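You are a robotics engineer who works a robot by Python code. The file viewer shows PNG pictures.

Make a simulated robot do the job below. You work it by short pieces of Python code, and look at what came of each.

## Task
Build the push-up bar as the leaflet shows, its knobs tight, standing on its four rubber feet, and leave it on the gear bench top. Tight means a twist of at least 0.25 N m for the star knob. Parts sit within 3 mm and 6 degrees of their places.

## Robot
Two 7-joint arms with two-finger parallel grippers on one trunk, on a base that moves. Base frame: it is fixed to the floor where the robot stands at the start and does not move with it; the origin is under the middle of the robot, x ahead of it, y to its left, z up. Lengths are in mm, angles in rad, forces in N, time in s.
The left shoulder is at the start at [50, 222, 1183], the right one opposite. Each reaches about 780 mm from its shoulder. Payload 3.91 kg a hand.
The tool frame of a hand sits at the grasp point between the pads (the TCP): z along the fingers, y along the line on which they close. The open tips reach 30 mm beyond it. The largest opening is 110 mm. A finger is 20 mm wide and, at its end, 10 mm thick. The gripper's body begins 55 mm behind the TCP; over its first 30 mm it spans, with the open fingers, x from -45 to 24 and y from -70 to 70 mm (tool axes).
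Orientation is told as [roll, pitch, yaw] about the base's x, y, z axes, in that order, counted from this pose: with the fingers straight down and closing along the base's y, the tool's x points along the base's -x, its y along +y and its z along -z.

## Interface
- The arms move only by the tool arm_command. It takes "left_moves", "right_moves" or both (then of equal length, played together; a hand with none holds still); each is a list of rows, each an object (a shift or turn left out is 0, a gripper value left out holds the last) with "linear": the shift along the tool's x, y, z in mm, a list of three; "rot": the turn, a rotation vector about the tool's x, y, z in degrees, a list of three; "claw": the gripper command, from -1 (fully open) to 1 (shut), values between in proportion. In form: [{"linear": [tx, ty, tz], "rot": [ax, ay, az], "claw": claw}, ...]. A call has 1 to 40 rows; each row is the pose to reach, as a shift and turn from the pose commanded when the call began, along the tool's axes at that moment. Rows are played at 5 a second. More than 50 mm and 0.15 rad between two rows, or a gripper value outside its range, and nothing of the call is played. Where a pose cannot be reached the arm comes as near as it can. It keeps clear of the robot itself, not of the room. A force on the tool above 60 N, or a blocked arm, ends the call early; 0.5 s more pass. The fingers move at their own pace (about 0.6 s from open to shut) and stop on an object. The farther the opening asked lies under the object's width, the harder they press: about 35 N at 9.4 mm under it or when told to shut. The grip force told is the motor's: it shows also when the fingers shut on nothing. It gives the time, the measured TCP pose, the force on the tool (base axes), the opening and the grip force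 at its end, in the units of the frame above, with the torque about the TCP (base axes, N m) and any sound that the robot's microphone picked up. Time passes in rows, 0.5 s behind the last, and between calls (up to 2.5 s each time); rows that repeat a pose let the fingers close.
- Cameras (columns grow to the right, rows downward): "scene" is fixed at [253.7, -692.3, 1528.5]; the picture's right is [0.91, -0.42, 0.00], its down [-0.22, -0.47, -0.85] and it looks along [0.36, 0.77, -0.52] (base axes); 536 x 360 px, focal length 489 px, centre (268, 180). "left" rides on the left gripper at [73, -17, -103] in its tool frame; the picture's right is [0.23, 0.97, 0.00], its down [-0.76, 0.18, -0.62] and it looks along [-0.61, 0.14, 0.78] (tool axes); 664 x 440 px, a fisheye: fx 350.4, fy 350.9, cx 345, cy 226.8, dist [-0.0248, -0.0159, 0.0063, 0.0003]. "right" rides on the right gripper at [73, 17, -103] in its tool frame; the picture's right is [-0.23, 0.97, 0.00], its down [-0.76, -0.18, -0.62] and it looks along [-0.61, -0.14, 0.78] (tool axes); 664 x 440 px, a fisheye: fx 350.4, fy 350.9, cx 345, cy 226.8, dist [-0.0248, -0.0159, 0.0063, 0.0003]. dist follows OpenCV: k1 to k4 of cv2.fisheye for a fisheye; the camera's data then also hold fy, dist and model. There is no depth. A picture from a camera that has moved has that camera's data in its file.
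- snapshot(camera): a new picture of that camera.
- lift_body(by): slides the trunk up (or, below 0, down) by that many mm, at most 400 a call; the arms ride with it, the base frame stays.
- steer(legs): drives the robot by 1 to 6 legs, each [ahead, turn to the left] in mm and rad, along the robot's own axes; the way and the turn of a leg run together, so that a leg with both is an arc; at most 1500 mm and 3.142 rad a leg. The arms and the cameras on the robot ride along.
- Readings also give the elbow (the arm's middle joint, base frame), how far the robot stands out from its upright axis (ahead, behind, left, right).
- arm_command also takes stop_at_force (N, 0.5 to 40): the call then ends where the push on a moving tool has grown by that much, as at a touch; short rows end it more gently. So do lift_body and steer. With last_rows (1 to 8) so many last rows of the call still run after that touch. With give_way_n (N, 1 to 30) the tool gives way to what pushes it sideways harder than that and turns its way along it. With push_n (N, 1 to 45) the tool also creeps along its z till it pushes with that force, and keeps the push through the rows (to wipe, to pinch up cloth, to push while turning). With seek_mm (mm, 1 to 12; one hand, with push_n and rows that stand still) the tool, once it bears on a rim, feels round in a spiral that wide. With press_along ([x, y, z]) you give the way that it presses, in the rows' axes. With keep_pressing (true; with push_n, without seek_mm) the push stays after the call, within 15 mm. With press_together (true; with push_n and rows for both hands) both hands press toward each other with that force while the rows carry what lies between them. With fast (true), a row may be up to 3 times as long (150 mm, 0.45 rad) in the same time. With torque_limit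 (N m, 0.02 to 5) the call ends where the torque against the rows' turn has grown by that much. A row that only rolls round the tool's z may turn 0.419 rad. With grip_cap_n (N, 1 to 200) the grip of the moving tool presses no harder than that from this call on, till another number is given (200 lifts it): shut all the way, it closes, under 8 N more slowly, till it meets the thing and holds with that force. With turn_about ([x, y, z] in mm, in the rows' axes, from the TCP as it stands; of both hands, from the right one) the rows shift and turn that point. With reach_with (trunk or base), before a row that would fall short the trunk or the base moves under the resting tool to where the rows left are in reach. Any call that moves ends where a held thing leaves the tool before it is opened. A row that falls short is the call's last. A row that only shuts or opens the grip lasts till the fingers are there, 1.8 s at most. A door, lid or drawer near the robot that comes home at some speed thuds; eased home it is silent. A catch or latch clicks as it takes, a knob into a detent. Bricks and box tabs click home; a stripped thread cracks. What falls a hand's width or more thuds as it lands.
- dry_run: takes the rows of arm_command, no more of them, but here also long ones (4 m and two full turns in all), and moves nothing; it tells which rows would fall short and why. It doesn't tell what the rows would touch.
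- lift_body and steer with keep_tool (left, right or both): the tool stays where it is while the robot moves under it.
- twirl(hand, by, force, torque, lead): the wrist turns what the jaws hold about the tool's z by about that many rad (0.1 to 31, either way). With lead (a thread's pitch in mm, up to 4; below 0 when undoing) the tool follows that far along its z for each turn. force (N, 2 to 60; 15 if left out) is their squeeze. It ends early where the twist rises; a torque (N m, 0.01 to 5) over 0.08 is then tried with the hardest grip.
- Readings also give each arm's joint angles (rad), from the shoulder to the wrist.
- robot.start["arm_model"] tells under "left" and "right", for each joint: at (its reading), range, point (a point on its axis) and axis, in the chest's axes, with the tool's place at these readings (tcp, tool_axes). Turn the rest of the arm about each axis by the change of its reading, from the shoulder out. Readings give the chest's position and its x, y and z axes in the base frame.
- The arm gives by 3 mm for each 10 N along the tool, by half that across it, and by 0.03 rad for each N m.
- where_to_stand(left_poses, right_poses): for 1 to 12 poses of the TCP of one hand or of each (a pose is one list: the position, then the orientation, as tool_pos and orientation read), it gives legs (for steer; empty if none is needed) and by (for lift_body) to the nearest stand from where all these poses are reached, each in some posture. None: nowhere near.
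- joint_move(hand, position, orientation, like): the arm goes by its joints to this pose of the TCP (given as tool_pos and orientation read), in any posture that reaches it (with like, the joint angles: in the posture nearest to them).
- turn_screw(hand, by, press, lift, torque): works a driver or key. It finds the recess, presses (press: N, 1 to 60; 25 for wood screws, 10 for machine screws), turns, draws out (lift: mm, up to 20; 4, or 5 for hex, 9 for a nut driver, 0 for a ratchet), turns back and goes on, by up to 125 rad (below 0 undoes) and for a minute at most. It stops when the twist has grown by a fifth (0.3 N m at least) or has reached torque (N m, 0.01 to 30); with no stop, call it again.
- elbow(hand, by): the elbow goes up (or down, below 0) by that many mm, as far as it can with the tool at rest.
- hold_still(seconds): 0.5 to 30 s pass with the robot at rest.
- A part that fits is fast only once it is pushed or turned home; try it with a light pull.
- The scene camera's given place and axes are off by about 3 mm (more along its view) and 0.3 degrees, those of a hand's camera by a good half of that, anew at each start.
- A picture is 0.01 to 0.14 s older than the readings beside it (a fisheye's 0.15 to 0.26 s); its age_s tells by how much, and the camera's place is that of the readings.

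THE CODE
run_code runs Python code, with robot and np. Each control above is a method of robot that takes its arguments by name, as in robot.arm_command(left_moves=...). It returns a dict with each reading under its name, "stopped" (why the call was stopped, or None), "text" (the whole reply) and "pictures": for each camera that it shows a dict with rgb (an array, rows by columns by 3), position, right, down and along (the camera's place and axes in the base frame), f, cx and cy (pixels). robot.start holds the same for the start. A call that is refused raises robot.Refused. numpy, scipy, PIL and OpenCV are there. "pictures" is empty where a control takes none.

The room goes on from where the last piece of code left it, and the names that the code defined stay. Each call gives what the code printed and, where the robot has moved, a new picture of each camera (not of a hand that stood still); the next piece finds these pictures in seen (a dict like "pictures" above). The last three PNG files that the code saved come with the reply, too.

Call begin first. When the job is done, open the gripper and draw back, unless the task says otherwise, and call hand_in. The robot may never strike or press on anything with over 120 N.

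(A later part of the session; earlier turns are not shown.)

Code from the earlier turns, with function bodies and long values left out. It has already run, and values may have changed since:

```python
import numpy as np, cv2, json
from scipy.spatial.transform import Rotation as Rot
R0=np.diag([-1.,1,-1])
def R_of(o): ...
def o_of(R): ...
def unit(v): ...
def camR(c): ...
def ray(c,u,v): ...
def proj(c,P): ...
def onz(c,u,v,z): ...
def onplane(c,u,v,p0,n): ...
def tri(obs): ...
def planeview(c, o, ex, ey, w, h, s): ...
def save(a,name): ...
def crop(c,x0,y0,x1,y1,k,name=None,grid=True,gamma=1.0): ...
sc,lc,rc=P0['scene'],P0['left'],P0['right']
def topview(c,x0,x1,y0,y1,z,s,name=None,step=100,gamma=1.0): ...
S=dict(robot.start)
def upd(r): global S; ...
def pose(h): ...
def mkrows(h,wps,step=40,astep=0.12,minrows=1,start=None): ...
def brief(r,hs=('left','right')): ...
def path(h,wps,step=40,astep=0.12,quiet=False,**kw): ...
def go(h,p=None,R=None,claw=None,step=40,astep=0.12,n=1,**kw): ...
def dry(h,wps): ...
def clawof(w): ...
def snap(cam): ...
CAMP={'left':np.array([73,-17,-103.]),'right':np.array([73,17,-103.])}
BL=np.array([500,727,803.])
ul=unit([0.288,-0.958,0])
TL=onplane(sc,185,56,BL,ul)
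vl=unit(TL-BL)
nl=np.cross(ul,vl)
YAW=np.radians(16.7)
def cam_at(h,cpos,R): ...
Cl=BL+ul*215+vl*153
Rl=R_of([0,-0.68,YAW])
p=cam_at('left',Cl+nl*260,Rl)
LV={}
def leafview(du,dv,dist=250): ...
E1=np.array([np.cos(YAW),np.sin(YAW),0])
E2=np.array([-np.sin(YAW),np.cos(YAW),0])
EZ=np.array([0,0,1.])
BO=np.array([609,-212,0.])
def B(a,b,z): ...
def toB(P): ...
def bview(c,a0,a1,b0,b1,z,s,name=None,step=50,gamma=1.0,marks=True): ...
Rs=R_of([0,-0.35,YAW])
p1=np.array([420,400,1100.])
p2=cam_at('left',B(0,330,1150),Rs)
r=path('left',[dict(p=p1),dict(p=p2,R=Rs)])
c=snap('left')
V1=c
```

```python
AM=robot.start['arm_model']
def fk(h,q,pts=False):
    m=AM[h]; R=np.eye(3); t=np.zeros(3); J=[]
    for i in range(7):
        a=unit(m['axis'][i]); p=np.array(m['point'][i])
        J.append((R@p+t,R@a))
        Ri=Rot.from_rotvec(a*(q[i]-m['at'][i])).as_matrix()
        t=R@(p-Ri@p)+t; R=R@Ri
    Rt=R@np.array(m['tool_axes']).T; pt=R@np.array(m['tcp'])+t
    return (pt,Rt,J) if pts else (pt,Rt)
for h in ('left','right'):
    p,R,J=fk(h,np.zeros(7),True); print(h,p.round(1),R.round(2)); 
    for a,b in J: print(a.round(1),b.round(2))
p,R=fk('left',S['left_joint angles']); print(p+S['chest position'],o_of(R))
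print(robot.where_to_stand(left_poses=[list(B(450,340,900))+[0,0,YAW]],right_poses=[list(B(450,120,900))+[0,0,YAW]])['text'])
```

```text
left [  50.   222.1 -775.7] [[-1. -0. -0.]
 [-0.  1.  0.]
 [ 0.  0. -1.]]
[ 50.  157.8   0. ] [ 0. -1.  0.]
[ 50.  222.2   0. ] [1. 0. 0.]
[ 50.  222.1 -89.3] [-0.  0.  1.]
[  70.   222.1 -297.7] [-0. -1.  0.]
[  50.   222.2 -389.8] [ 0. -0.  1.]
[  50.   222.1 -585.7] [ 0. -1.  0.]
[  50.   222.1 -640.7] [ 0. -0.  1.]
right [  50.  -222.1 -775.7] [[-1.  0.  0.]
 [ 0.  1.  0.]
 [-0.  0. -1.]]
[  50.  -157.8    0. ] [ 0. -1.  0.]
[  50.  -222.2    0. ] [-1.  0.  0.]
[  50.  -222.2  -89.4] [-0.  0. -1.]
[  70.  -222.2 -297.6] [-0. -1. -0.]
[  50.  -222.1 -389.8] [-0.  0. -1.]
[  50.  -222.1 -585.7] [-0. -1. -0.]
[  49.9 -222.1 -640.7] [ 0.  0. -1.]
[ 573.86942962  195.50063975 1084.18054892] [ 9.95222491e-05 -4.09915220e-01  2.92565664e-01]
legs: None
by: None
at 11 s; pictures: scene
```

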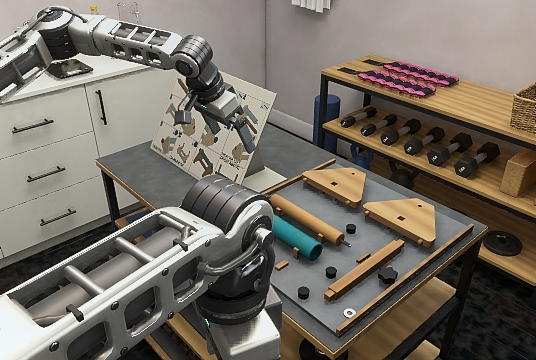

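```python
LIM=np.array(AM['left']['range'])
def Ry(a): return Rot.from_rotvec([0,a,0]).as_matrix()
def Rx(a): return Rot.from_rotvec([a,0,0]).as_matrix()
def Rz(a): return Rot.from_rotvec([0,0,a]).as_matrix()
import warnings; warnings.filterwarnings('ignore')
def wrap(a): return (a+np.pi)%(2*np.pi)-np.pi
def ik_all(h,p,R,chest=None,heading=None,n=72):
    chest=np.array(S['chest position'] if chest is None else chest,float)
    heading=S['robot x, y, heading'][2] if heading is None else heading
    H=Rz(heading); p=H.T@(np.array(p)-chest); R=H.T@R
    sg=1 if h=='left' else -1
    Sh=np.array([50,222.2*sg,0]); W=p-190*R[:,2]-Sh; d=np.linalg.norm(W)
    u=np.array([20,0,-297.7]); f=np.array([-20,0,-288.]); lu,lf=np.linalg.norm(u),np.linalg.norm(f)
    c=(d*d-lu*lu-lf*lf)/(2*lu*lf)
    if abs(c)>1: return np.zeros((0,7)),np.zeros((0,3))
    q4=np.arccos(c)+np.arctan2(20,297.7)+np.arctan2(20,288)
    w=u+Ry(-q4)@f
    ax=np.cross(w,W); A=Rot.from_rotvec(unit(ax)*np.arctan2(np.linalg.norm(ax),w@W))
    Rs=Rot.from_rotvec(np.linspace(0,2*np.pi,n,endpoint=False)[:,None]*unit(W))*A
    e=Rs.as_euler('YXZ'); El=Rs.apply(u)+Sh
    Rw=(Rs*Rot.from_rotvec([0,-q4,0])).inv()*Rot.from_matrix(R@R0.T)
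    g=Rw.as_euler('ZYZ')
    Q=[];EE=[]
    for e1 in (e,np.c_[wrap(e[:,0]+np.pi),wrap(np.pi-e[:,1]),wrap(e[:,2]+np.pi)]):
        for g1 in (g,np.c_[wrap(g[:,0]+np.pi),-g[:,1],wrap(g[:,2]+np.pi)]):
            Q.append(np.c_[-e1[:,0],sg*e1[:,1],sg*e1[:,2],np.full(n,q4),sg*g1[:,0],-g1[:,1],sg*g1[:,2]]); EE.append(El)
    Q=np.vstack(Q); EE=np.vstack(EE)@H.T+chest
    ok=((Q>=LIM[:,0])&(Q<=LIM[:,1])).all(1)
    return Q[ok],EE[ok]
def margin(Q): return np.minimum(Q-LIM[:,0],LIM[:,1]-Q).min(-1)
p,R=pose('left'); Q,EE=ik_all('left',*pose('right')) ; Q,EE=ik_all('right',*pose('right'))
i=np.argmin(np.abs(Q-S['right_joint angles']).sum(1)); print(Q[i].round(2),EE[i].round(),S['right_joint angles'])
for a in (150,200,250,300,350,400):
    r=robot.where_to_stand(left_poses=[list(B(a,340,870))+[0,0,YAW]],right_poses=[list(B(a,120,870))+[0,0,YAW]]); print(a,r['text'].replace('\n',' '))
```

```text
[-0.21  1.97  0.34  1.92  1.98 -1.54  0.46] [  92. -494. 1299.] [-0.209, 1.955, 0.351, 1.927, 1.965, -1.552, 0.461]
150 legs: [[225.0, 0.0]] by: -100.0
200 legs: [[225.0, 0.0], [0.0, 0.262]] by: -100.0
250 legs: [[225.0, 0.0], [0.0, 0.262]] by: -100.0
300 legs: None by: None
350 legs: None by: None
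400 legs: None by: None
at 11 s; pictures: scene
```

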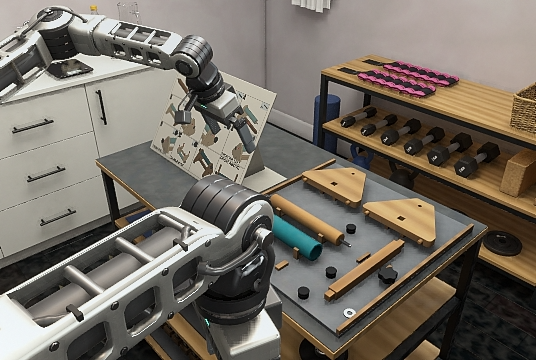

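```python
r=go('left',[400,300,1100],R_of([0,0,0]))
print(S['left_joint angles'],S['stands out'])
def drive_to(a,b,head=YAW,back=False):
    x,y,th=S['robot x, y, heading']; T=B(a,b,0)
    d=T[:2]-[x,y]; ang=np.arctan2(d[1],d[0]); L=np.linalg.norm(d)
    if back: ang=wrap(ang+np.pi); L=-L
    legs=[[0,float(wrap(ang-th))],[float(L),0],[0,float(wrap(head-ang))]]
    return legs
print(drive_to(-345,250))
r=upd(robot.steer(legs=drive_to(-345,250))); print(r['text'])
x,y,th=S['robot x, y, heading']; print(toB([x,y,0]),np.degrees(th))
```

```text
left p [397.6, 300.5, 1103.1] o [-0.004, -0.005, -0.005] F [0.1, -0.6, 0.1] T [-0.01, -0.01, -0.01] w 109.6 g 0.1
t 13.1 stopped: None | left joints allow a turn about the tool's z of: [3.665, -2.618]
[-0.773, 2.063, 0.96, 1.906, 1.939, -1.564, 0.709] [445.0, 293.0, 548.0, 566.0]
[[0, -0.3344406689074799], [218.0648814299251, 0], [0, 0.6269106539905329]]
t: 17.6
left_tool_pos: [504.9, 334.1, 1103.5]
left_orientation: [-0.005, -0.005, 0.297]
left_ft_force: [-0.2, -0.3, -0.3]
left_torque: [-0.02, 0.0, 0.01]
left_grip_width: 109.6
left_grasp_force: 0.0
left_joint angles: [-0.773, 2.066, 0.958, 1.901, 1.939, -1.562, 0.709]
left_elbow: [230.8, 431.9, 1287.5]
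right_tool_pos: [668.4, -333.6, 1108.0]
right_orientation: [0.0, 0.0, 0.299]
right_ft_force: [0.4, -0.1, -0.3]
right_torque: [-0.02, 0.01, 0.02]
right_grip_width: 110.2
right_grasp_force: 0.1
right_joint angles: [-0.206, 1.957, 0.351, 1.923, 1.969, -1.555, 0.459]
right_elbow: [448.2, -519.0, 1298.2]
trunk travel left (down, up): [-424.0, 58.0]
robot x, y, heading: [212.4, -76.0, 0.296]
stands out: [446.0, 293.0, 547.0, 566.0]
chest position: [213.8, -71.9, 1181.6]
chest axes: [[0.9555, 0.2951, 0.0], [-0.2951, 0.9555, 0.0002], [0.0, -0.0002, 1.0]]
[-340.8  244.2    0. ] 16.959550735872366
at 18 s; pictures: scene, right, left
```

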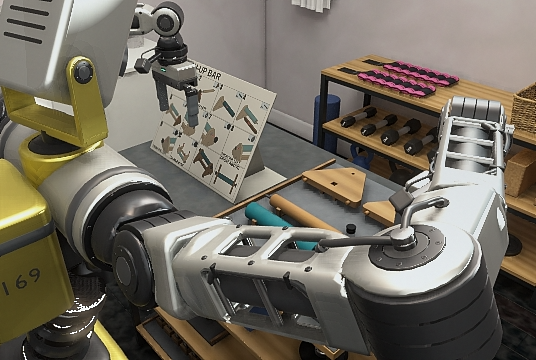

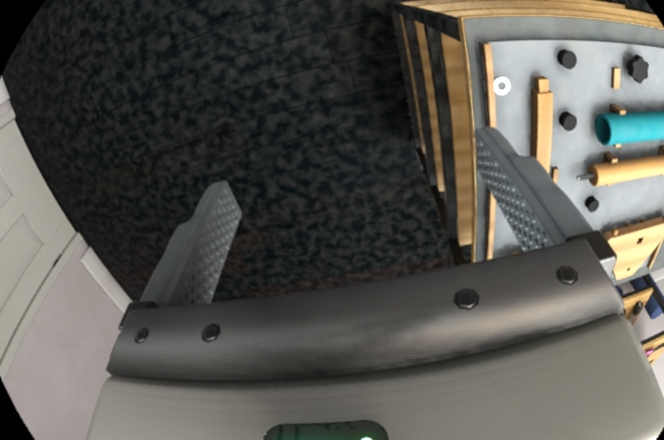

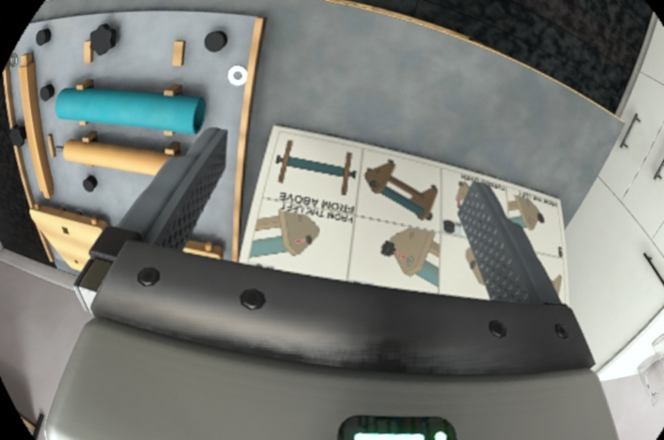

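```python
Rd=R_of([0,0,YAW])
def look(h,p,R,name=None,wait=0.5):
    rows=mkrows(h,[dict(p=p,R=R)],200,0.5)
    t=robot.dry_run(**{h+'_moves':rows})['text']
    if 'every row' not in t: print('DRY',t); return None
    go(h,p,R,quiet=True); upd(robot.hold_still(seconds=wait)); c=snap(h)
    print(h,'at',toB(pose(h)[0]),'cam',toB(c['position']),np.round(S[h+'_joint angles'],2))
    return c
SV={}
SV['r1']=look('right',B(100,60,1020),Rd)
if SV['r1']: bview(SV['r1'],-20,400,-20,400,808,2.5,'a.png')
SV['r2']=look('right',B(220,100,1020),R_of([0,-0.2,YAW]))
if SV['r2']: bview(SV['r2'],180,600,-20,480,808,2.5,'b.png')
```

```text
right at [ 105.7   61.4 1020. ] cam [  32.7   77.4 1124.1] [-0.91  2.53  0.77  1.8   2.05 -1.12  0.88]
DRY right hand would fall short: row 1 (row 1: joint 1, 2 at its end (1 is at the shoulder); short by 49.0 mm and 0.087 rad; another posture of the arm reaches the last pose; with reach_with the robot looks for a place from which the rows are in reach)
at 20 s; pictures: scene, right, a.png
```

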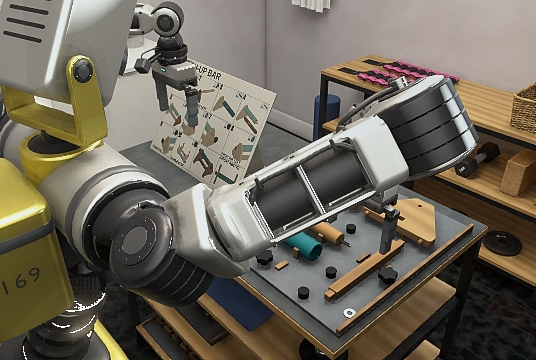

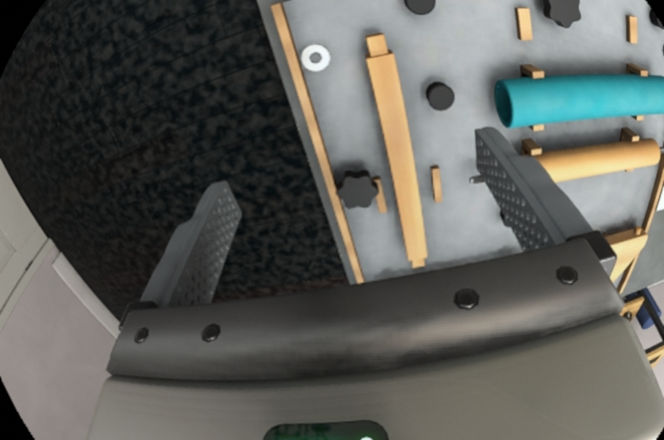

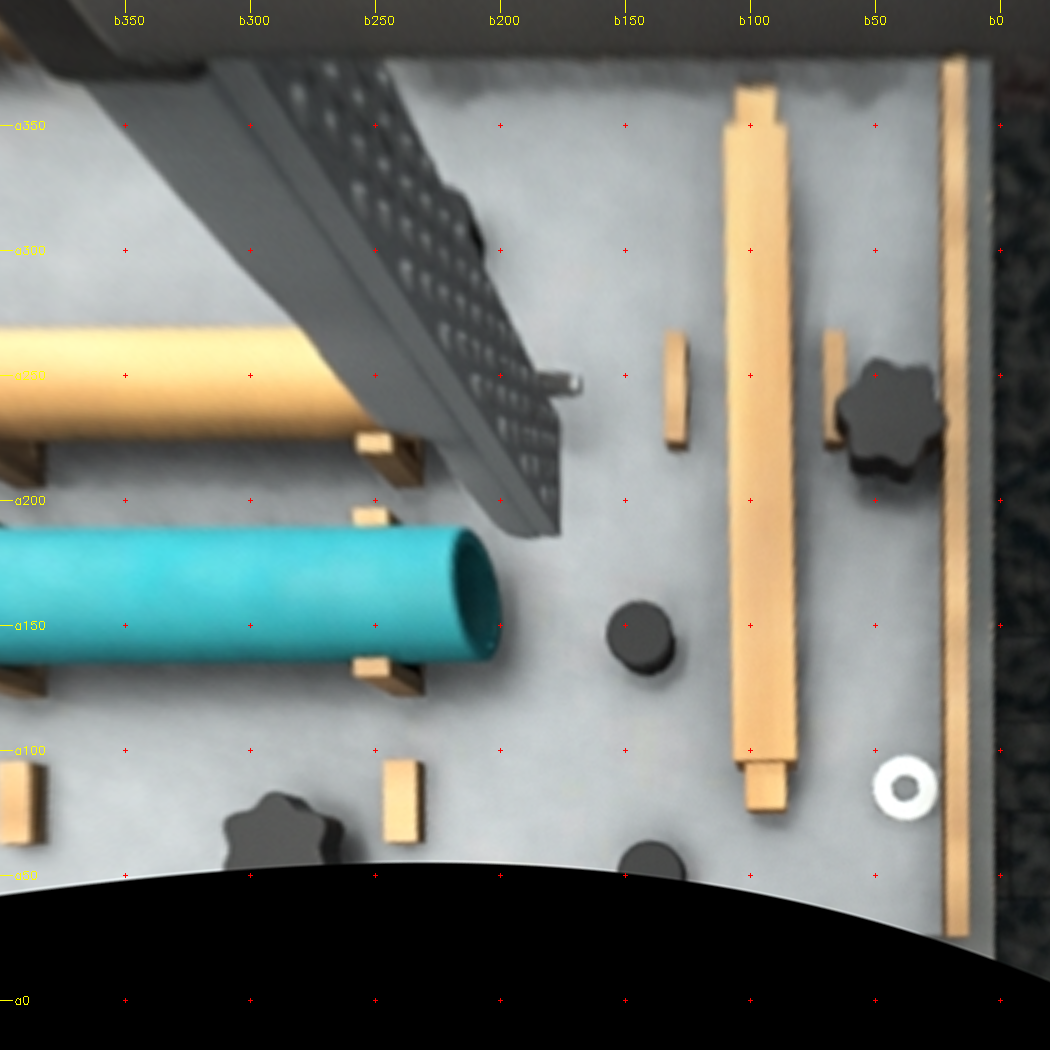

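```python
def showik(h,p,R,every=3,**kw):
    Q,EE=ik_all(h,p,R,**kw)
    if len(Q)==0: print('no IK'); return Q,EE
    for q,e,m in list(zip(Q,EE,margin(Q)))[::every]: print(q.round(2),toB(e),round(m,2))
    return Q,EE
showik('right',*pose('right'),every=2);
print(); showik('right',B(220,100,1020),R_of([0,-0.2,YAW]));
```

```text
[ 2.34  0.48 -2.56  1.8   2.22 -0.98  0.78] [ -82.4  -99.7 1359.3] 0.01
[ 2.24  0.58 -2.4   1.8   2.07 -1.1   0.86] [ -78.3 -125.4 1331.9] 0.17
[ 2.12  0.67 -2.21  1.8   1.94 -1.22  0.93] [ -74.4 -146.  1300.4] 0.35
[ 1.97  0.74 -2.    1.8   1.82 -1.36  0.97] [ -70.8 -160.7 1265.8] 0.56
[ 1.79  0.79 -1.77  1.8   1.71 -1.49  1.  ] [ -67.6 -169.2 1229.2] 0.51
[ 1.6   0.8  -1.52  1.8   1.6  -1.63  1.01] [ -65.  -171.2 1191.5] 0.38
[ 1.41  0.77 -1.28  1.8   1.5  -1.77  1.01] [ -62.9 -166.7 1154.1] 0.24
[ 1.24  0.72 -1.05  1.8   1.38 -1.91  0.99] [ -61.6 -155.7 1118. ] 0.1
[ 2.34  0.48 -2.56  1.8  -0.92  0.98 -2.37] [ -82.4  -99.7 1359.3] 0.01
[ 2.24  0.58 -2.4   1.8  -1.07  1.1  -2.28] [ -78.3 -125.4 1331.9] 0.17
[ 2.12  0.67 -2.21  1.8  -1.2   1.22 -2.22] [ -74.4 -146.  1300.4] 0.35
[ 1.97  0.74 -2.    1.8  -1.32  1.36 -2.17] [ -70.8 -160.7 1265.8] 0.56
[ 1.79  0.79 -1.77  1.8  -1.43  1.49 -2.14] [ -67.6 -169.2 1229.2] 0.51
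[ 1.6   0.8  -1.52  1.8  -1.54  1.63 -2.13] [ -65.  -171.2 1191.5] 0.38
[ 1.41  0.77 -1.28  1.8  -1.65  1.77 -2.14] [ -62.9 -166.7 1154.1] 0.24
[ 1.24  0.72 -1.05  1.8  -1.76  1.91 -2.15] [ -61.6 -155.7 1118. ] 0.1
[-0.9   2.56  0.74  1.8   2.07 -1.1   0.86] [ -78.3 -125.4 1331.9] 0.01
[-1.02  2.47  0.93  1.8   1.94 -1.22  0.93] [ -74.4 -146.  1300.4] 0.1
[-0.9   2.56  0.74  1.8  -1.07  1.1  -2.28] [ -78.3 -125.4 1331.9] 0.01
[-1.02  2.47  0.93  1.8  -1.2   1.22 -2.22] [ -74.4 -146.  1300.4] 0.1

[ 2.15  0.28 -2.49  1.38  2.2  -0.93  0.71] [ -36.6  -43.2 1328.4] 0.08
[ 2.02  0.4  -2.25  1.38  1.95 -1.08  0.81] [ -30.4  -73.4 1296. ] 0.32
[ 1.87  0.48 -1.97  1.38  1.73 -1.24  0.86] [ -25.3  -94.2 1256.8] 0.59
[ 1.69  0.52 -1.68  1.38  1.53 -1.41  0.87] [ -21.7 -104.2 1213.4] 0.6
[ 1.5   0.52 -1.38  1.38  1.33 -1.58  0.85] [ -19.9 -102.7 1168.8] 0.43
[ 1.32  0.46 -1.1   1.38  1.13 -1.73  0.79] [ -19.9  -89.9 1126. ] 0.27
[ 1.18  0.37 -0.83  1.38  0.9  -1.88  0.7 ] [ -21.8  -66.6 1087.9] 0.13
[ 1.06  0.25 -0.59  1.38  0.66 -2.    0.57] [ -25.4  -34.3 1057.2] 0.01
[ 2.07  0.36 -2.33  1.38 -1.11  1.02 -2.36] [ -32.4  -64.3 1307.7] 0.24
[ 1.92  0.46 -2.07  1.38 -1.34  1.18 -2.29] [ -26.9  -88.4 1270.5] 0.5
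[ 1.75  0.52 -1.78  1.38 -1.55  1.35 -2.27] [ -22.7 -102.1 1228.1] 0.66
[ 1.56  0.53 -1.48  1.38 -1.75  1.52 -2.28] [ -20.3 -104.5 1183.6] 0.49
[ 1.38  0.49 -1.19  1.38 -1.95  1.68 -2.33] [ -19.7  -95.4 1139.9] 0.32
[ 1.22  0.41 -0.92  1.38 -2.16  1.83 -2.41] [ -20.9  -75.4 1099.9] 0.17
[ 1.1   0.29 -0.67  1.38 -2.4   1.96 -2.53] [ -24.   -45.9 1066.5] 0.05
at 20 s; pictures: none, as the robot has not moved
```

```python
def best_q(h,p,R,pref=None,**kw):
    Q,EE=ik_all(h,p,R,**kw)
    if len(Q)==0: return None
    m=margin(Q)
    ok=(Q[:,1]<1.57)&(Q[:,5]<0) if pref is None else pref(Q,EE)
    if not ok.any(): return None
    Q,m=Q[ok],m[ok]; return Q[np.argmax(m)]
def jmove(h,p,R,like=None):
    kw={} if like is None else dict(like=[float(x) for x in like])
    r=upd(robot.joint_move(hand=h,position=[float(x) for x in p],orientation=[float(x) for x in o_of(R)],**kw))
    brief(r,(h,)); print(np.round(S[h+'_joint angles'],2),'elbow',toB(S[h+'_elbow'])); return r
def jpath(h,q0,q1,n=8):
    H=Rz(S['robot x, y, heading'][2])
    for s_ in np.linspace(0,1,n):
        p,R,J=fk(h,np.array(q0)*(1-s_)+np.array(q1)*s_,True)
        print(toB(H@p+S['chest position']),toB(H@J[3][0]+S['chest position']),(Rz(-YAW)@H@R[:,2]).round(2))
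pr=B(-50,-260,1120); go('right',pr,Rd); print(S['right_joint angles'])
q=best_q('right',pr,Rd); print(q); jpath('right',S['right_joint angles'],q)
```

```text
right p [636.0, -450.1, 1111.0] o [0.0, -0.004, 0.292] F [0.6, -0.7, 0.0] T [-0.02, 0.01, 0.02] w 110.2 g 0.0
t 23.1 stopped: None | right hand out of reach, approached as far as the arm can: row 10 (row 10: joint 1, 6 at its end (1 is at the shoulder); short by 31.0 mm and 0.0 rad) right joints allow a turn about the tool's z of: [2.793, -3.142]
[-1.077, 1.442, 1.524, 1.881, 1.653, -2.009, 0.211]
[ 2.42687292 -0.0052025   1.89588611  1.81374346 -2.40309335 -1.17963618
 -1.48003656]
[ -43.7 -238.  1110.1] [-302.6 -271.8 1175.9] [ 0.  0. -1.]
[ -75.1 -375.  1222.6] [-330.1 -261.8 1119.2] [ 0.53 -0.44 -0.73]
[-211.6 -481.7 1243.9] [-298.5 -239.3 1049.4] [ 0.43 -0.8  -0.42]
[-317.8 -512.1 1124.8] [-211.7 -205.1 1013.1] [ 0.12 -0.84 -0.53]
[-291.  -460.   972.4] [-104.2 -161.  1043.3] [ 0.04 -0.55 -0.84]
[-174.2 -365.4  917.4] [ -25.5 -108.9 1142.7] [ 0.09 -0.13 -0.99]
[ -75.6 -286.8  983.7] [ -16.1  -51.2 1280.5] [ 0.07  0.12 -0.99]
[ -50.  -260.1 1120. ] [ -88.     9.5 1406.1] [-0. -0. -1.]
at 23 s; pictures: scene, right
```

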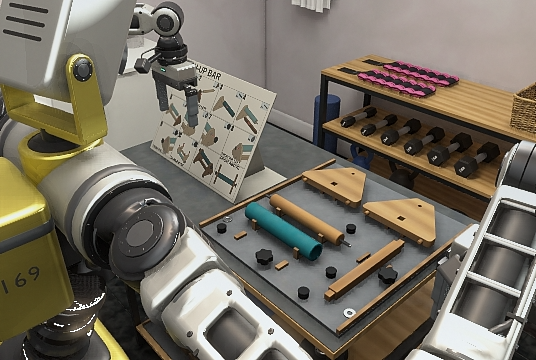

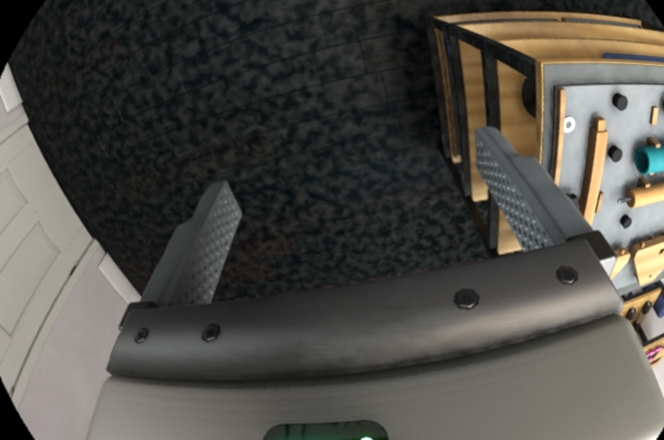

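```python
def goodpref(Q,EE): return (Q[:,1]<1.57)&(Q[:,5]<0)&(Q[:,2]<0.5)&(Q[:,0]>0)
pr=B(-30,-200,1090); qr=best_q('right',pr,Rd,goodpref); print(qr); jpath('right',S['right_joint angles'],qr)
pl=B(-30,690,1090); ql=best_q('left',pl,Rd,goodpref); print(ql,S['left_joint angles']); jpath('left',S['left_joint angles'],ql)
```

```text
None
Traceback (most recent call last):
  File "code14", line 3, in <module>
    pr=B(-30,-200,1090); qr=best_q('right',pr,Rd,goodpref); print(qr); jpath('right',S['right_joint angles'],qr)
                                                                       ~~~~~^^^^^^^^^^^^^^^^^^^^^^^^^^^^^^^^^^^^
  File "code13", line 16, in jpath
    p,R,J=fk(h,np.array(q0)*(1-s_)+np.array(q1)*s_,True)
                                   ~~~~~~~~~~~~^~~
TypeError: unsupported operand type(s) for *: 'NoneType' and 'float'
at 23 s; pictures: none, as the robot has not moved
```

```python
for a,b,z in [(-30,-200,1090),(0,-120,1080),(40,-120,1080),(40,-60,1080)]:
    print(a,b,z,best_q('right',B(a,b,z),Rd,goodpref))
pr=B(40,-100,1080); qr=best_q('right',pr,Rd,goodpref); print(qr); jpath('right',S['right_joint angles'],qr)
pl=B(30,560,1090); ql=best_q('left',pl,Rd,goodpref); print(ql,S['left_joint angles']); jpath('left',S['left_joint angles'],ql)
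```

```text
-30 -200 1090 None
0 -120 1080 [ 2.12986942  1.46192431 -1.86054727  2.06831068  1.7517472  -1.77590432
  0.62085202]
40 -120 1080 [ 2.20342929  1.32981759 -2.00581573  1.91900794  1.76787251 -1.69293442
  0.57355185]
40 -60 1080 [ 2.28061235  1.18512304 -2.11218733  2.00253296  1.85007263 -1.58319967
  0.75306784]
[ 2.31193275  1.27421286 -2.13933824  1.95143597  1.81134642 -1.63392125
  0.62954802]
[ -43.7 -238.  1110.1] [-302.6 -271.8 1175.9] [ 0.  0. -1.]
[ -30.1 -215.7 1084.2] [-293.9 -270.7 1155.6] [ 0.01  0.1  -0.99]
[  -9.6 -181.8 1065.1] [-273.8 -268.5 1140.4] [ 0.02  0.18 -0.98]
[  12.3 -142.1 1056.2] [-246.1 -265.2 1136.6] [ 0.01  0.23 -0.97]
[  29.9 -105.7 1056.4] [-217.6 -261.4 1148. ] [-0.01  0.23 -0.97]
[  40.5  -82.4 1061.9] [-196.6 -257.6 1174. ] [-0.02  0.18 -0.98]
[  44.1  -79.9 1070. ] [-190.4 -254.8 1209.8] [-0.01  0.09 -1.  ]
[  40.1  -99.9 1079.9] [-203.4 -253.3 1247.1] [ 0. -0. -1.]
[ 2.34357659  1.19338587 -2.14301616  2.01937026  1.87595359 -1.60151754
  0.74684106] [-0.78, 2.065, 0.958, 1.904, 1.932, -1.555, 0.71]
[  58.2  551.  1102.5] [-173.7  725.3 1287.9] [ 0.01 -0.   -1.  ]
[  32.2  623.7 1114.2] [-236.7  744.7 1289.9] [ 0.04  0.01 -1.  ]
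[   6.   658.7 1101.4] [-279.9  758.9 1260.7] [ 0.06 -0.08 -1.  ]
[  -2.4  653.2 1076.7] [-290.8  766.8 1219.5] [ 0.07 -0.2  -0.98]
[   6.4  618.9 1059.3] [-270.8  768.1 1188.5] [ 0.05 -0.3  -0.95]
[  19.7  577.4 1057.6] [-234.   763.5 1184.7] [ 0.01 -0.3  -0.95]
[  28.3  552.2 1068.6] [-201.7  754.  1213. ] [-0.02 -0.19 -0.98]
[  30.1  559.9 1090. ] [-194.   741.4 1265.2] [ 0.  0. -1.]
at 23 s; pictures: none, as the robot has not moved
```

```python
jmove('right',pr,Rd,qr); jmove('left',pl,Rd,ql);
```

```text
right p [677.0, -296.5, 1079.7] o [0.002, 0.002, 0.289] F [-0.4, 0.0, 0.2] T [-0.02, 0.0, -0.01] w 110.2 g 0.1
t 29.9 stopped: None | 
[ 2.22  1.29 -2.02  1.95  1.8  -1.67  0.64] elbow [-199.7 -252.2 1236.6]
left p [477.0, 332.4, 1090.6] o [0.001, -0.001, 0.291] F [0.1, 0.0, 0.1] T [-0.01, 0.0, -0.03] w 109.6 g 0.2
t 36.2 stopped: None | 
[ 2.26  1.2  -2.03  2.01  1.86 -1.64  0.76] elbow [-193.5  741.9 1256.6]
at 36 s; pictures: scene, right, left
```

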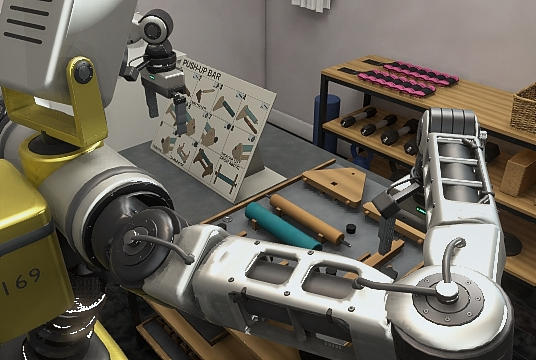

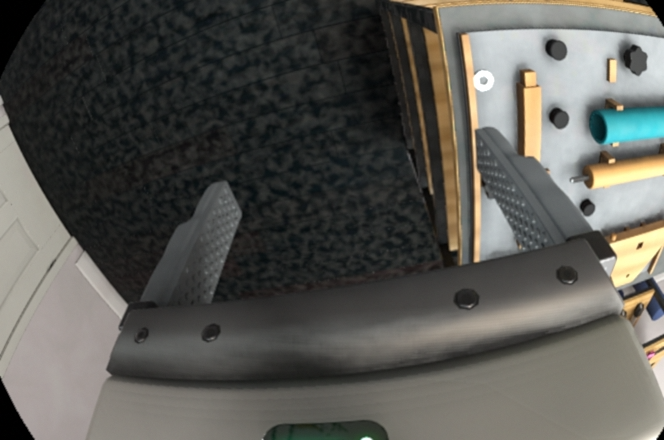

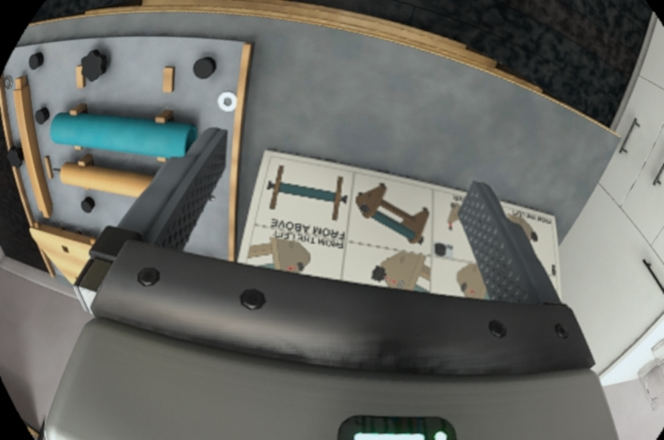

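```python
SV['l0']=snap('left'); SV['r0']=snap('right')
SV['r2']=look('right',B(300,120,1000),R_of([0,-0.3,YAW]))
if SV['r2']: bview(SV['r2'],300,600,-20,480,850,2.5,'a.png')
SV['r3']=look('right',B(300,300,1000),R_of([0,-0.3,YAW]))
if SV['r3']: bview(SV['r3'],300,600,-20,480,850,2.5,'b.png')
```

```text
right at [299.9 119.6 996.4] cam [ 198.6  137.3 1073.9] [ 1.73  0.27 -1.95  0.95  1.7  -1.16  0.69]
DRY right hand would fall short: row 1 (row 1: the arm is stretched; short by 22.0 mm and 0.0 rad; no clear posture reaches the last pose from here; it does with the base 100.0 mm ahead and 0.0 to the left; it does with the tool turned by [0.454, -0.244, 0.105] rad about the base axes; with reach_with the robot looks for a place from which the rows are in reach)
at 39 s; pictures: scene, right, a.png
```

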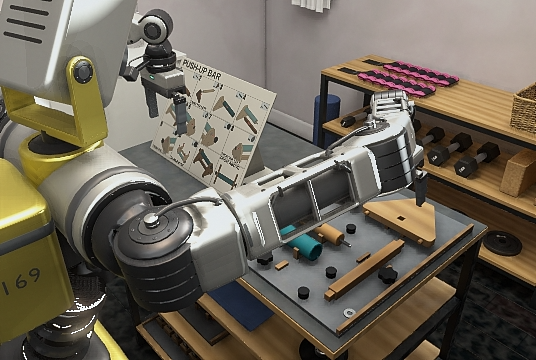

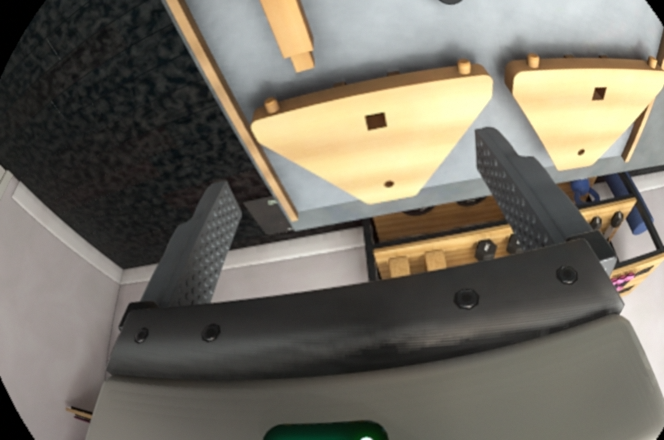

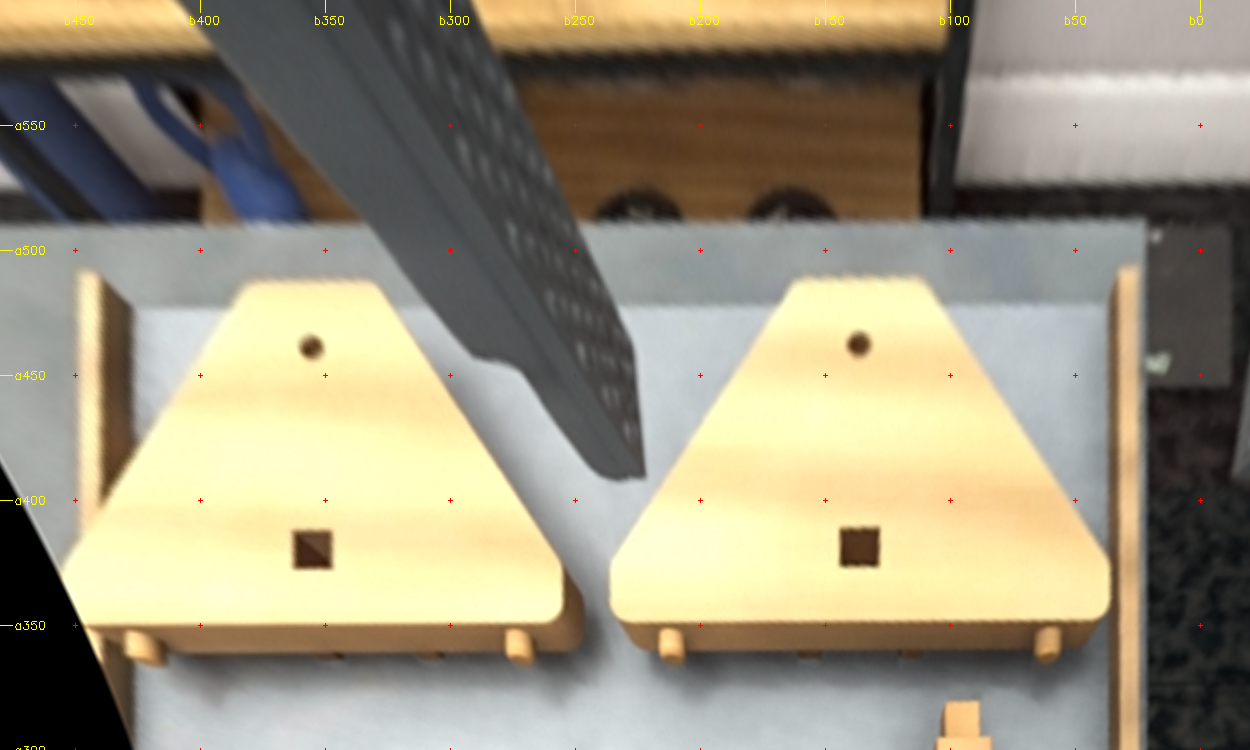

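```python
def pxB(c,a,b,z): return proj(c,B(a,b,z))
def triB(obs):
    # obs: (camera, a, b, z) as read in a plane view at height z
    P,res=tri([(c,*pxB(c,a,b,z)) for c,a,b,z in obs]); return toB(P),res
r2=SV['r2']
print('L sq',triB([(r2,380.3,355,850),(V1,445,337,808)]))
print('L hole',triB([(r2,461,355.5,850),(V1,535,337.5,808)]))
print('R sq',triB([(r2,381.3,136.3,850),(V1,447.5,91.5,808)]))
bview(sc,300,600,-20,480,850,2.5,'a.png')
crop(sc,295,160,445,260,8,'b.png');
```

```text
L sq (array([371.4, 344.2, 861.4]), array([0.3, 0.3]))
L hole (array([447.9, 344.6, 861.2]), array([0.1, 0.1]))
R sq (array([373.4, 136.8, 861. ]), array([0.9, 0.9]))
at 39 s; pictures: a.png, b.png
```

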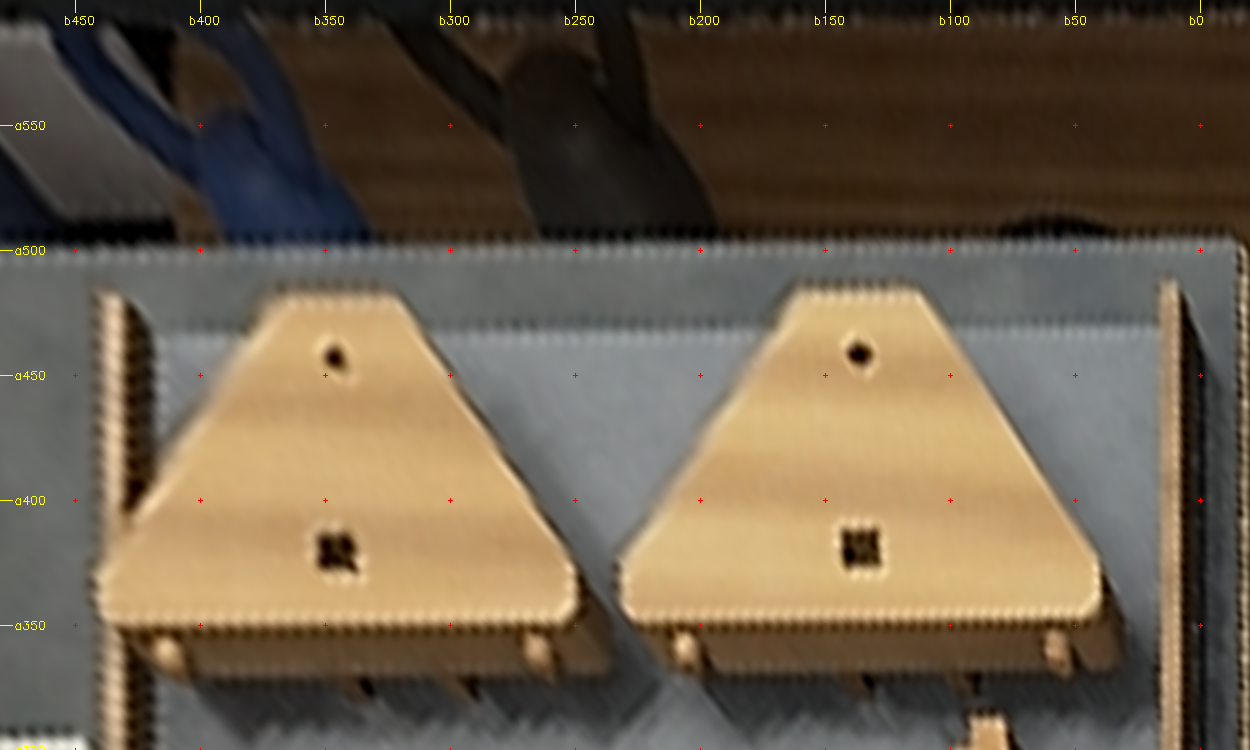

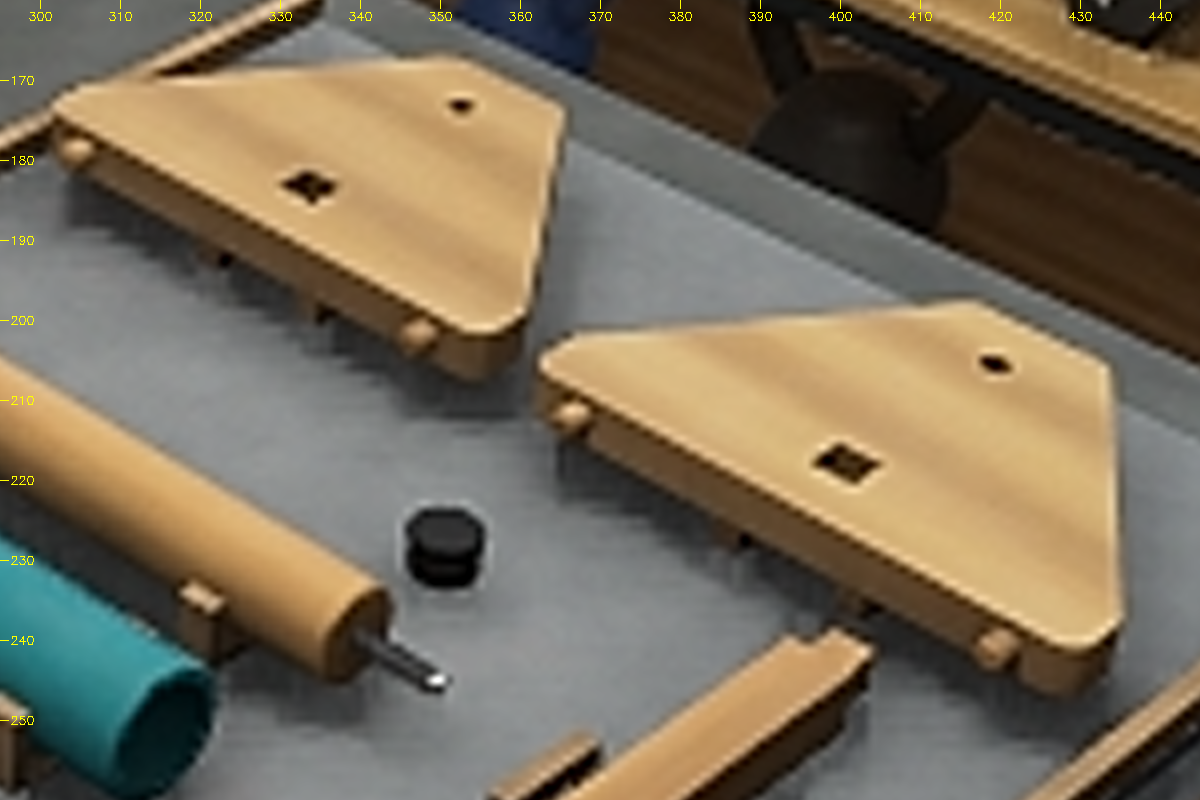

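```python
go('right',B(150,-120,1050),Rd)
r=upd(robot.lift_body(by=-80,keep_tool='both')); brief(r); print(S['chest position'],S['left_joint angles'],S['right_joint angles'])
Rside=R_of([0,-1.15,YAW+np.radians(50)])
p=B(200,-100,890)
print(best_q('right',p,Rside,goodpref))
dry('right',[dict(p=B(170,-120,1000),R=Rside),dict(p=p)])
```

```text
right p [789.1, -282.6, 1054.5] o [0.007, 0.002, 0.295] F [0.0, 0.6, 0.7] T [0.03, -0.02, 0.02] w 110.2 g 0.1
t 41.2 stopped: None | right joints allow a turn about the tool's z of: [2.618, -3.316]
left p [476.3, 333.0, 1090.6] o [0.001, -0.003, 0.291] F [-0.5, 0.1, 0.4] T [0.0, 0.0, 0.01] w 109.6 g 0.0
right p [789.4, -282.5, 1055.0] o [0.007, 0.003, 0.296] F [-0.6, 0.2, -0.1] T [0.01, 0.0, -0.01] w 110.2 g 0.0
t 43.0 stopped: None | 
[212.5, -71.0, 1103.8] [2.396, 1.122, -1.965, 1.881, 2.004, -1.808, 0.731] [2.142, 0.937, -1.983, 1.33, 1.881, -1.707, 0.353]
[ 0.39811874  0.91837477 -0.19073141  1.37814727  1.91056934 -1.04264308
 -1.13048591]
every row is in reach
at 43 s; pictures: scene, right
```

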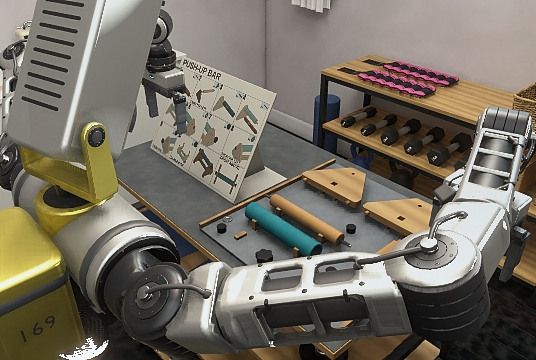

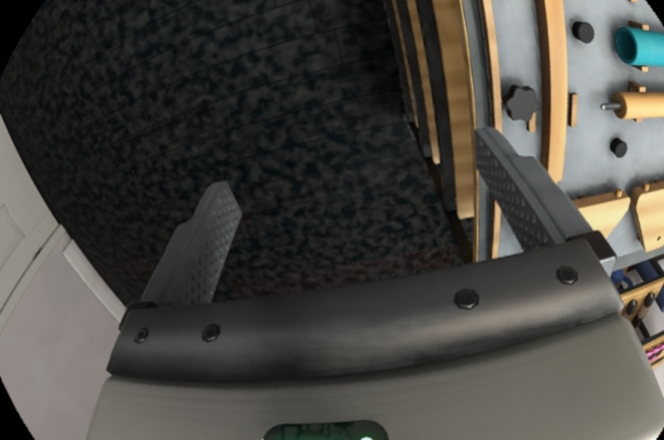

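```python
path('right',[dict(p=B(170,-120,1000),R=Rside),dict(p=B(200,-100,895))]); upd(robot.hold_still(seconds=0.5))
c=snap('right'); SV['r4']=c; print(toB(c['position']))
def virt(c,target,fov_f,w=1200,h=800,name=None,up=(0,0,1),gamma=1.0):
    z=unit(np.array(target)-c['position']); x=unit(np.cross(z,up)); y=np.cross(z,x)
    U,V=np.meshgrid(np.arange(w)-w/2,np.arange(h)-h/2)
    P=c['position']+(U[...,None]*x+V[...,None]*y)/fov_f*100+z*100
    uv=proj(c,P).astype(np.float32)
    a=cv2.remap(c['rgb'],uv[...,0],uv[...,1],cv2.INTER_CUBIC)
    if gamma!=1: a=(255*(a/255.)**gamma).astype(np.uint8)
    if name: save(a,name)
    return dict(position=c['position'],right=x,down=y,along=z,f=fov_f,cx=w/2,cy=h/2,rgb=a)
vv=virt(c,B(400,130,835),1600,1300,600,'a.png')
vv2=virt(c,B(200,200,825),1100,1300,600,'b.png')
```

```text
right p [830.8, -252.6, 895.3] o [-0.014, -1.151, 1.174] F [-0.1, -0.4, 0.2] T [0.01, -0.01, 0.02] w 110.2 g 0.0
t 46.4 stopped: None | right joints allow a turn about the tool's z of: [4.538, -1.571]
[ 108.2 -185.5  870.1]
at 47 s; pictures: scene, right, a.png, b.png
```

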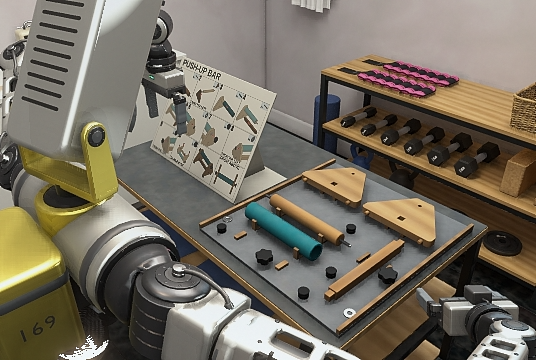

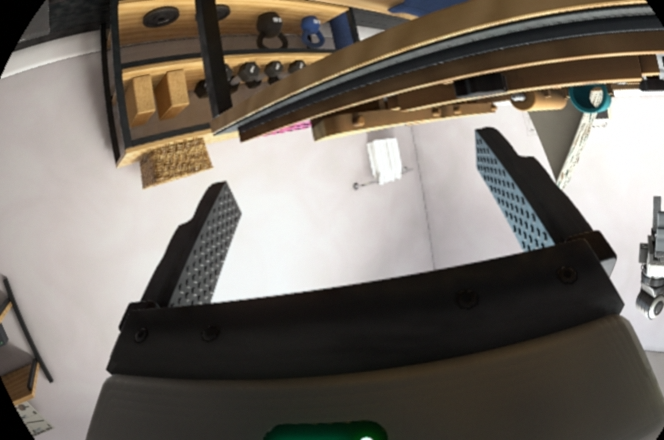

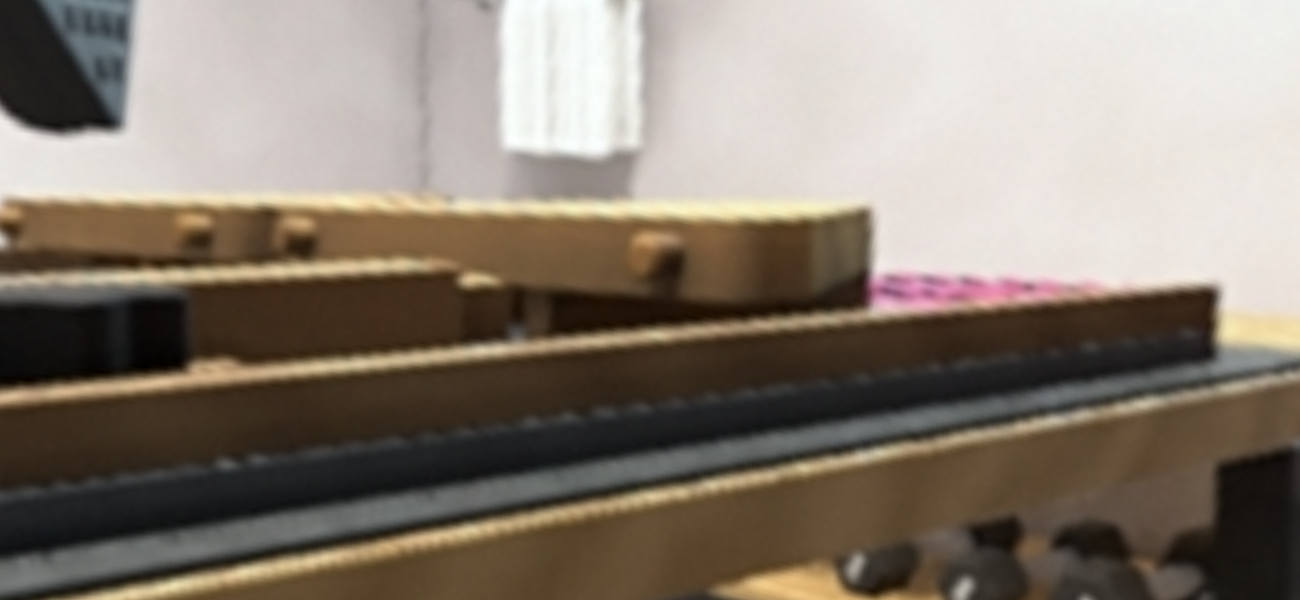

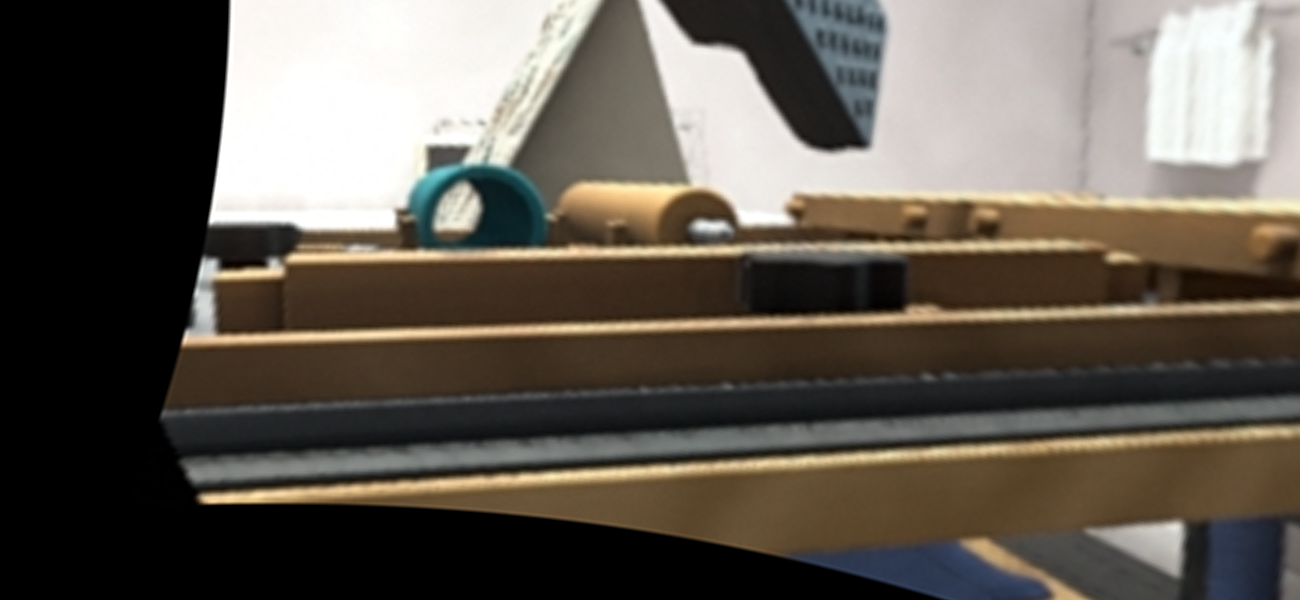

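```python
path('right',[dict(p=B(170,-120,1020)),dict(p=B(60,100,1020),R=Rd)]); upd(robot.hold_still(seconds=0.5))
SV['r5']=snap('right'); print(toB(SV['r5']['position']))
bview(SV['r5'],0,340,-20,480,818,2.6,'a.png')
SV['l1']=look('left',B(60,380,1020),Rd)
if SV['l1']: bview(SV['l1'],0,340,-20,480,818,2.6,'b.png')
```

```text
right p [636.5, -94.8, 1019.6] o [-0.004, -0.001, 0.296] F [0.0, 0.3, 0.2] T [0.02, -0.04, -0.01] w 110.2 g 0.0
t 50.6 stopped: None | right joints allow a turn about the tool's z of: [1.92, -4.189]
[ -14.8  121.4 1122.7]
left at [  60.9  379.1 1019.8] cam [ -11.7  361.7 1122.3] [ 2.17  0.61 -1.94  1.87  2.03 -1.44  1.12]
at 53 s; pictures: scene, right, left, a.png, b.png
```

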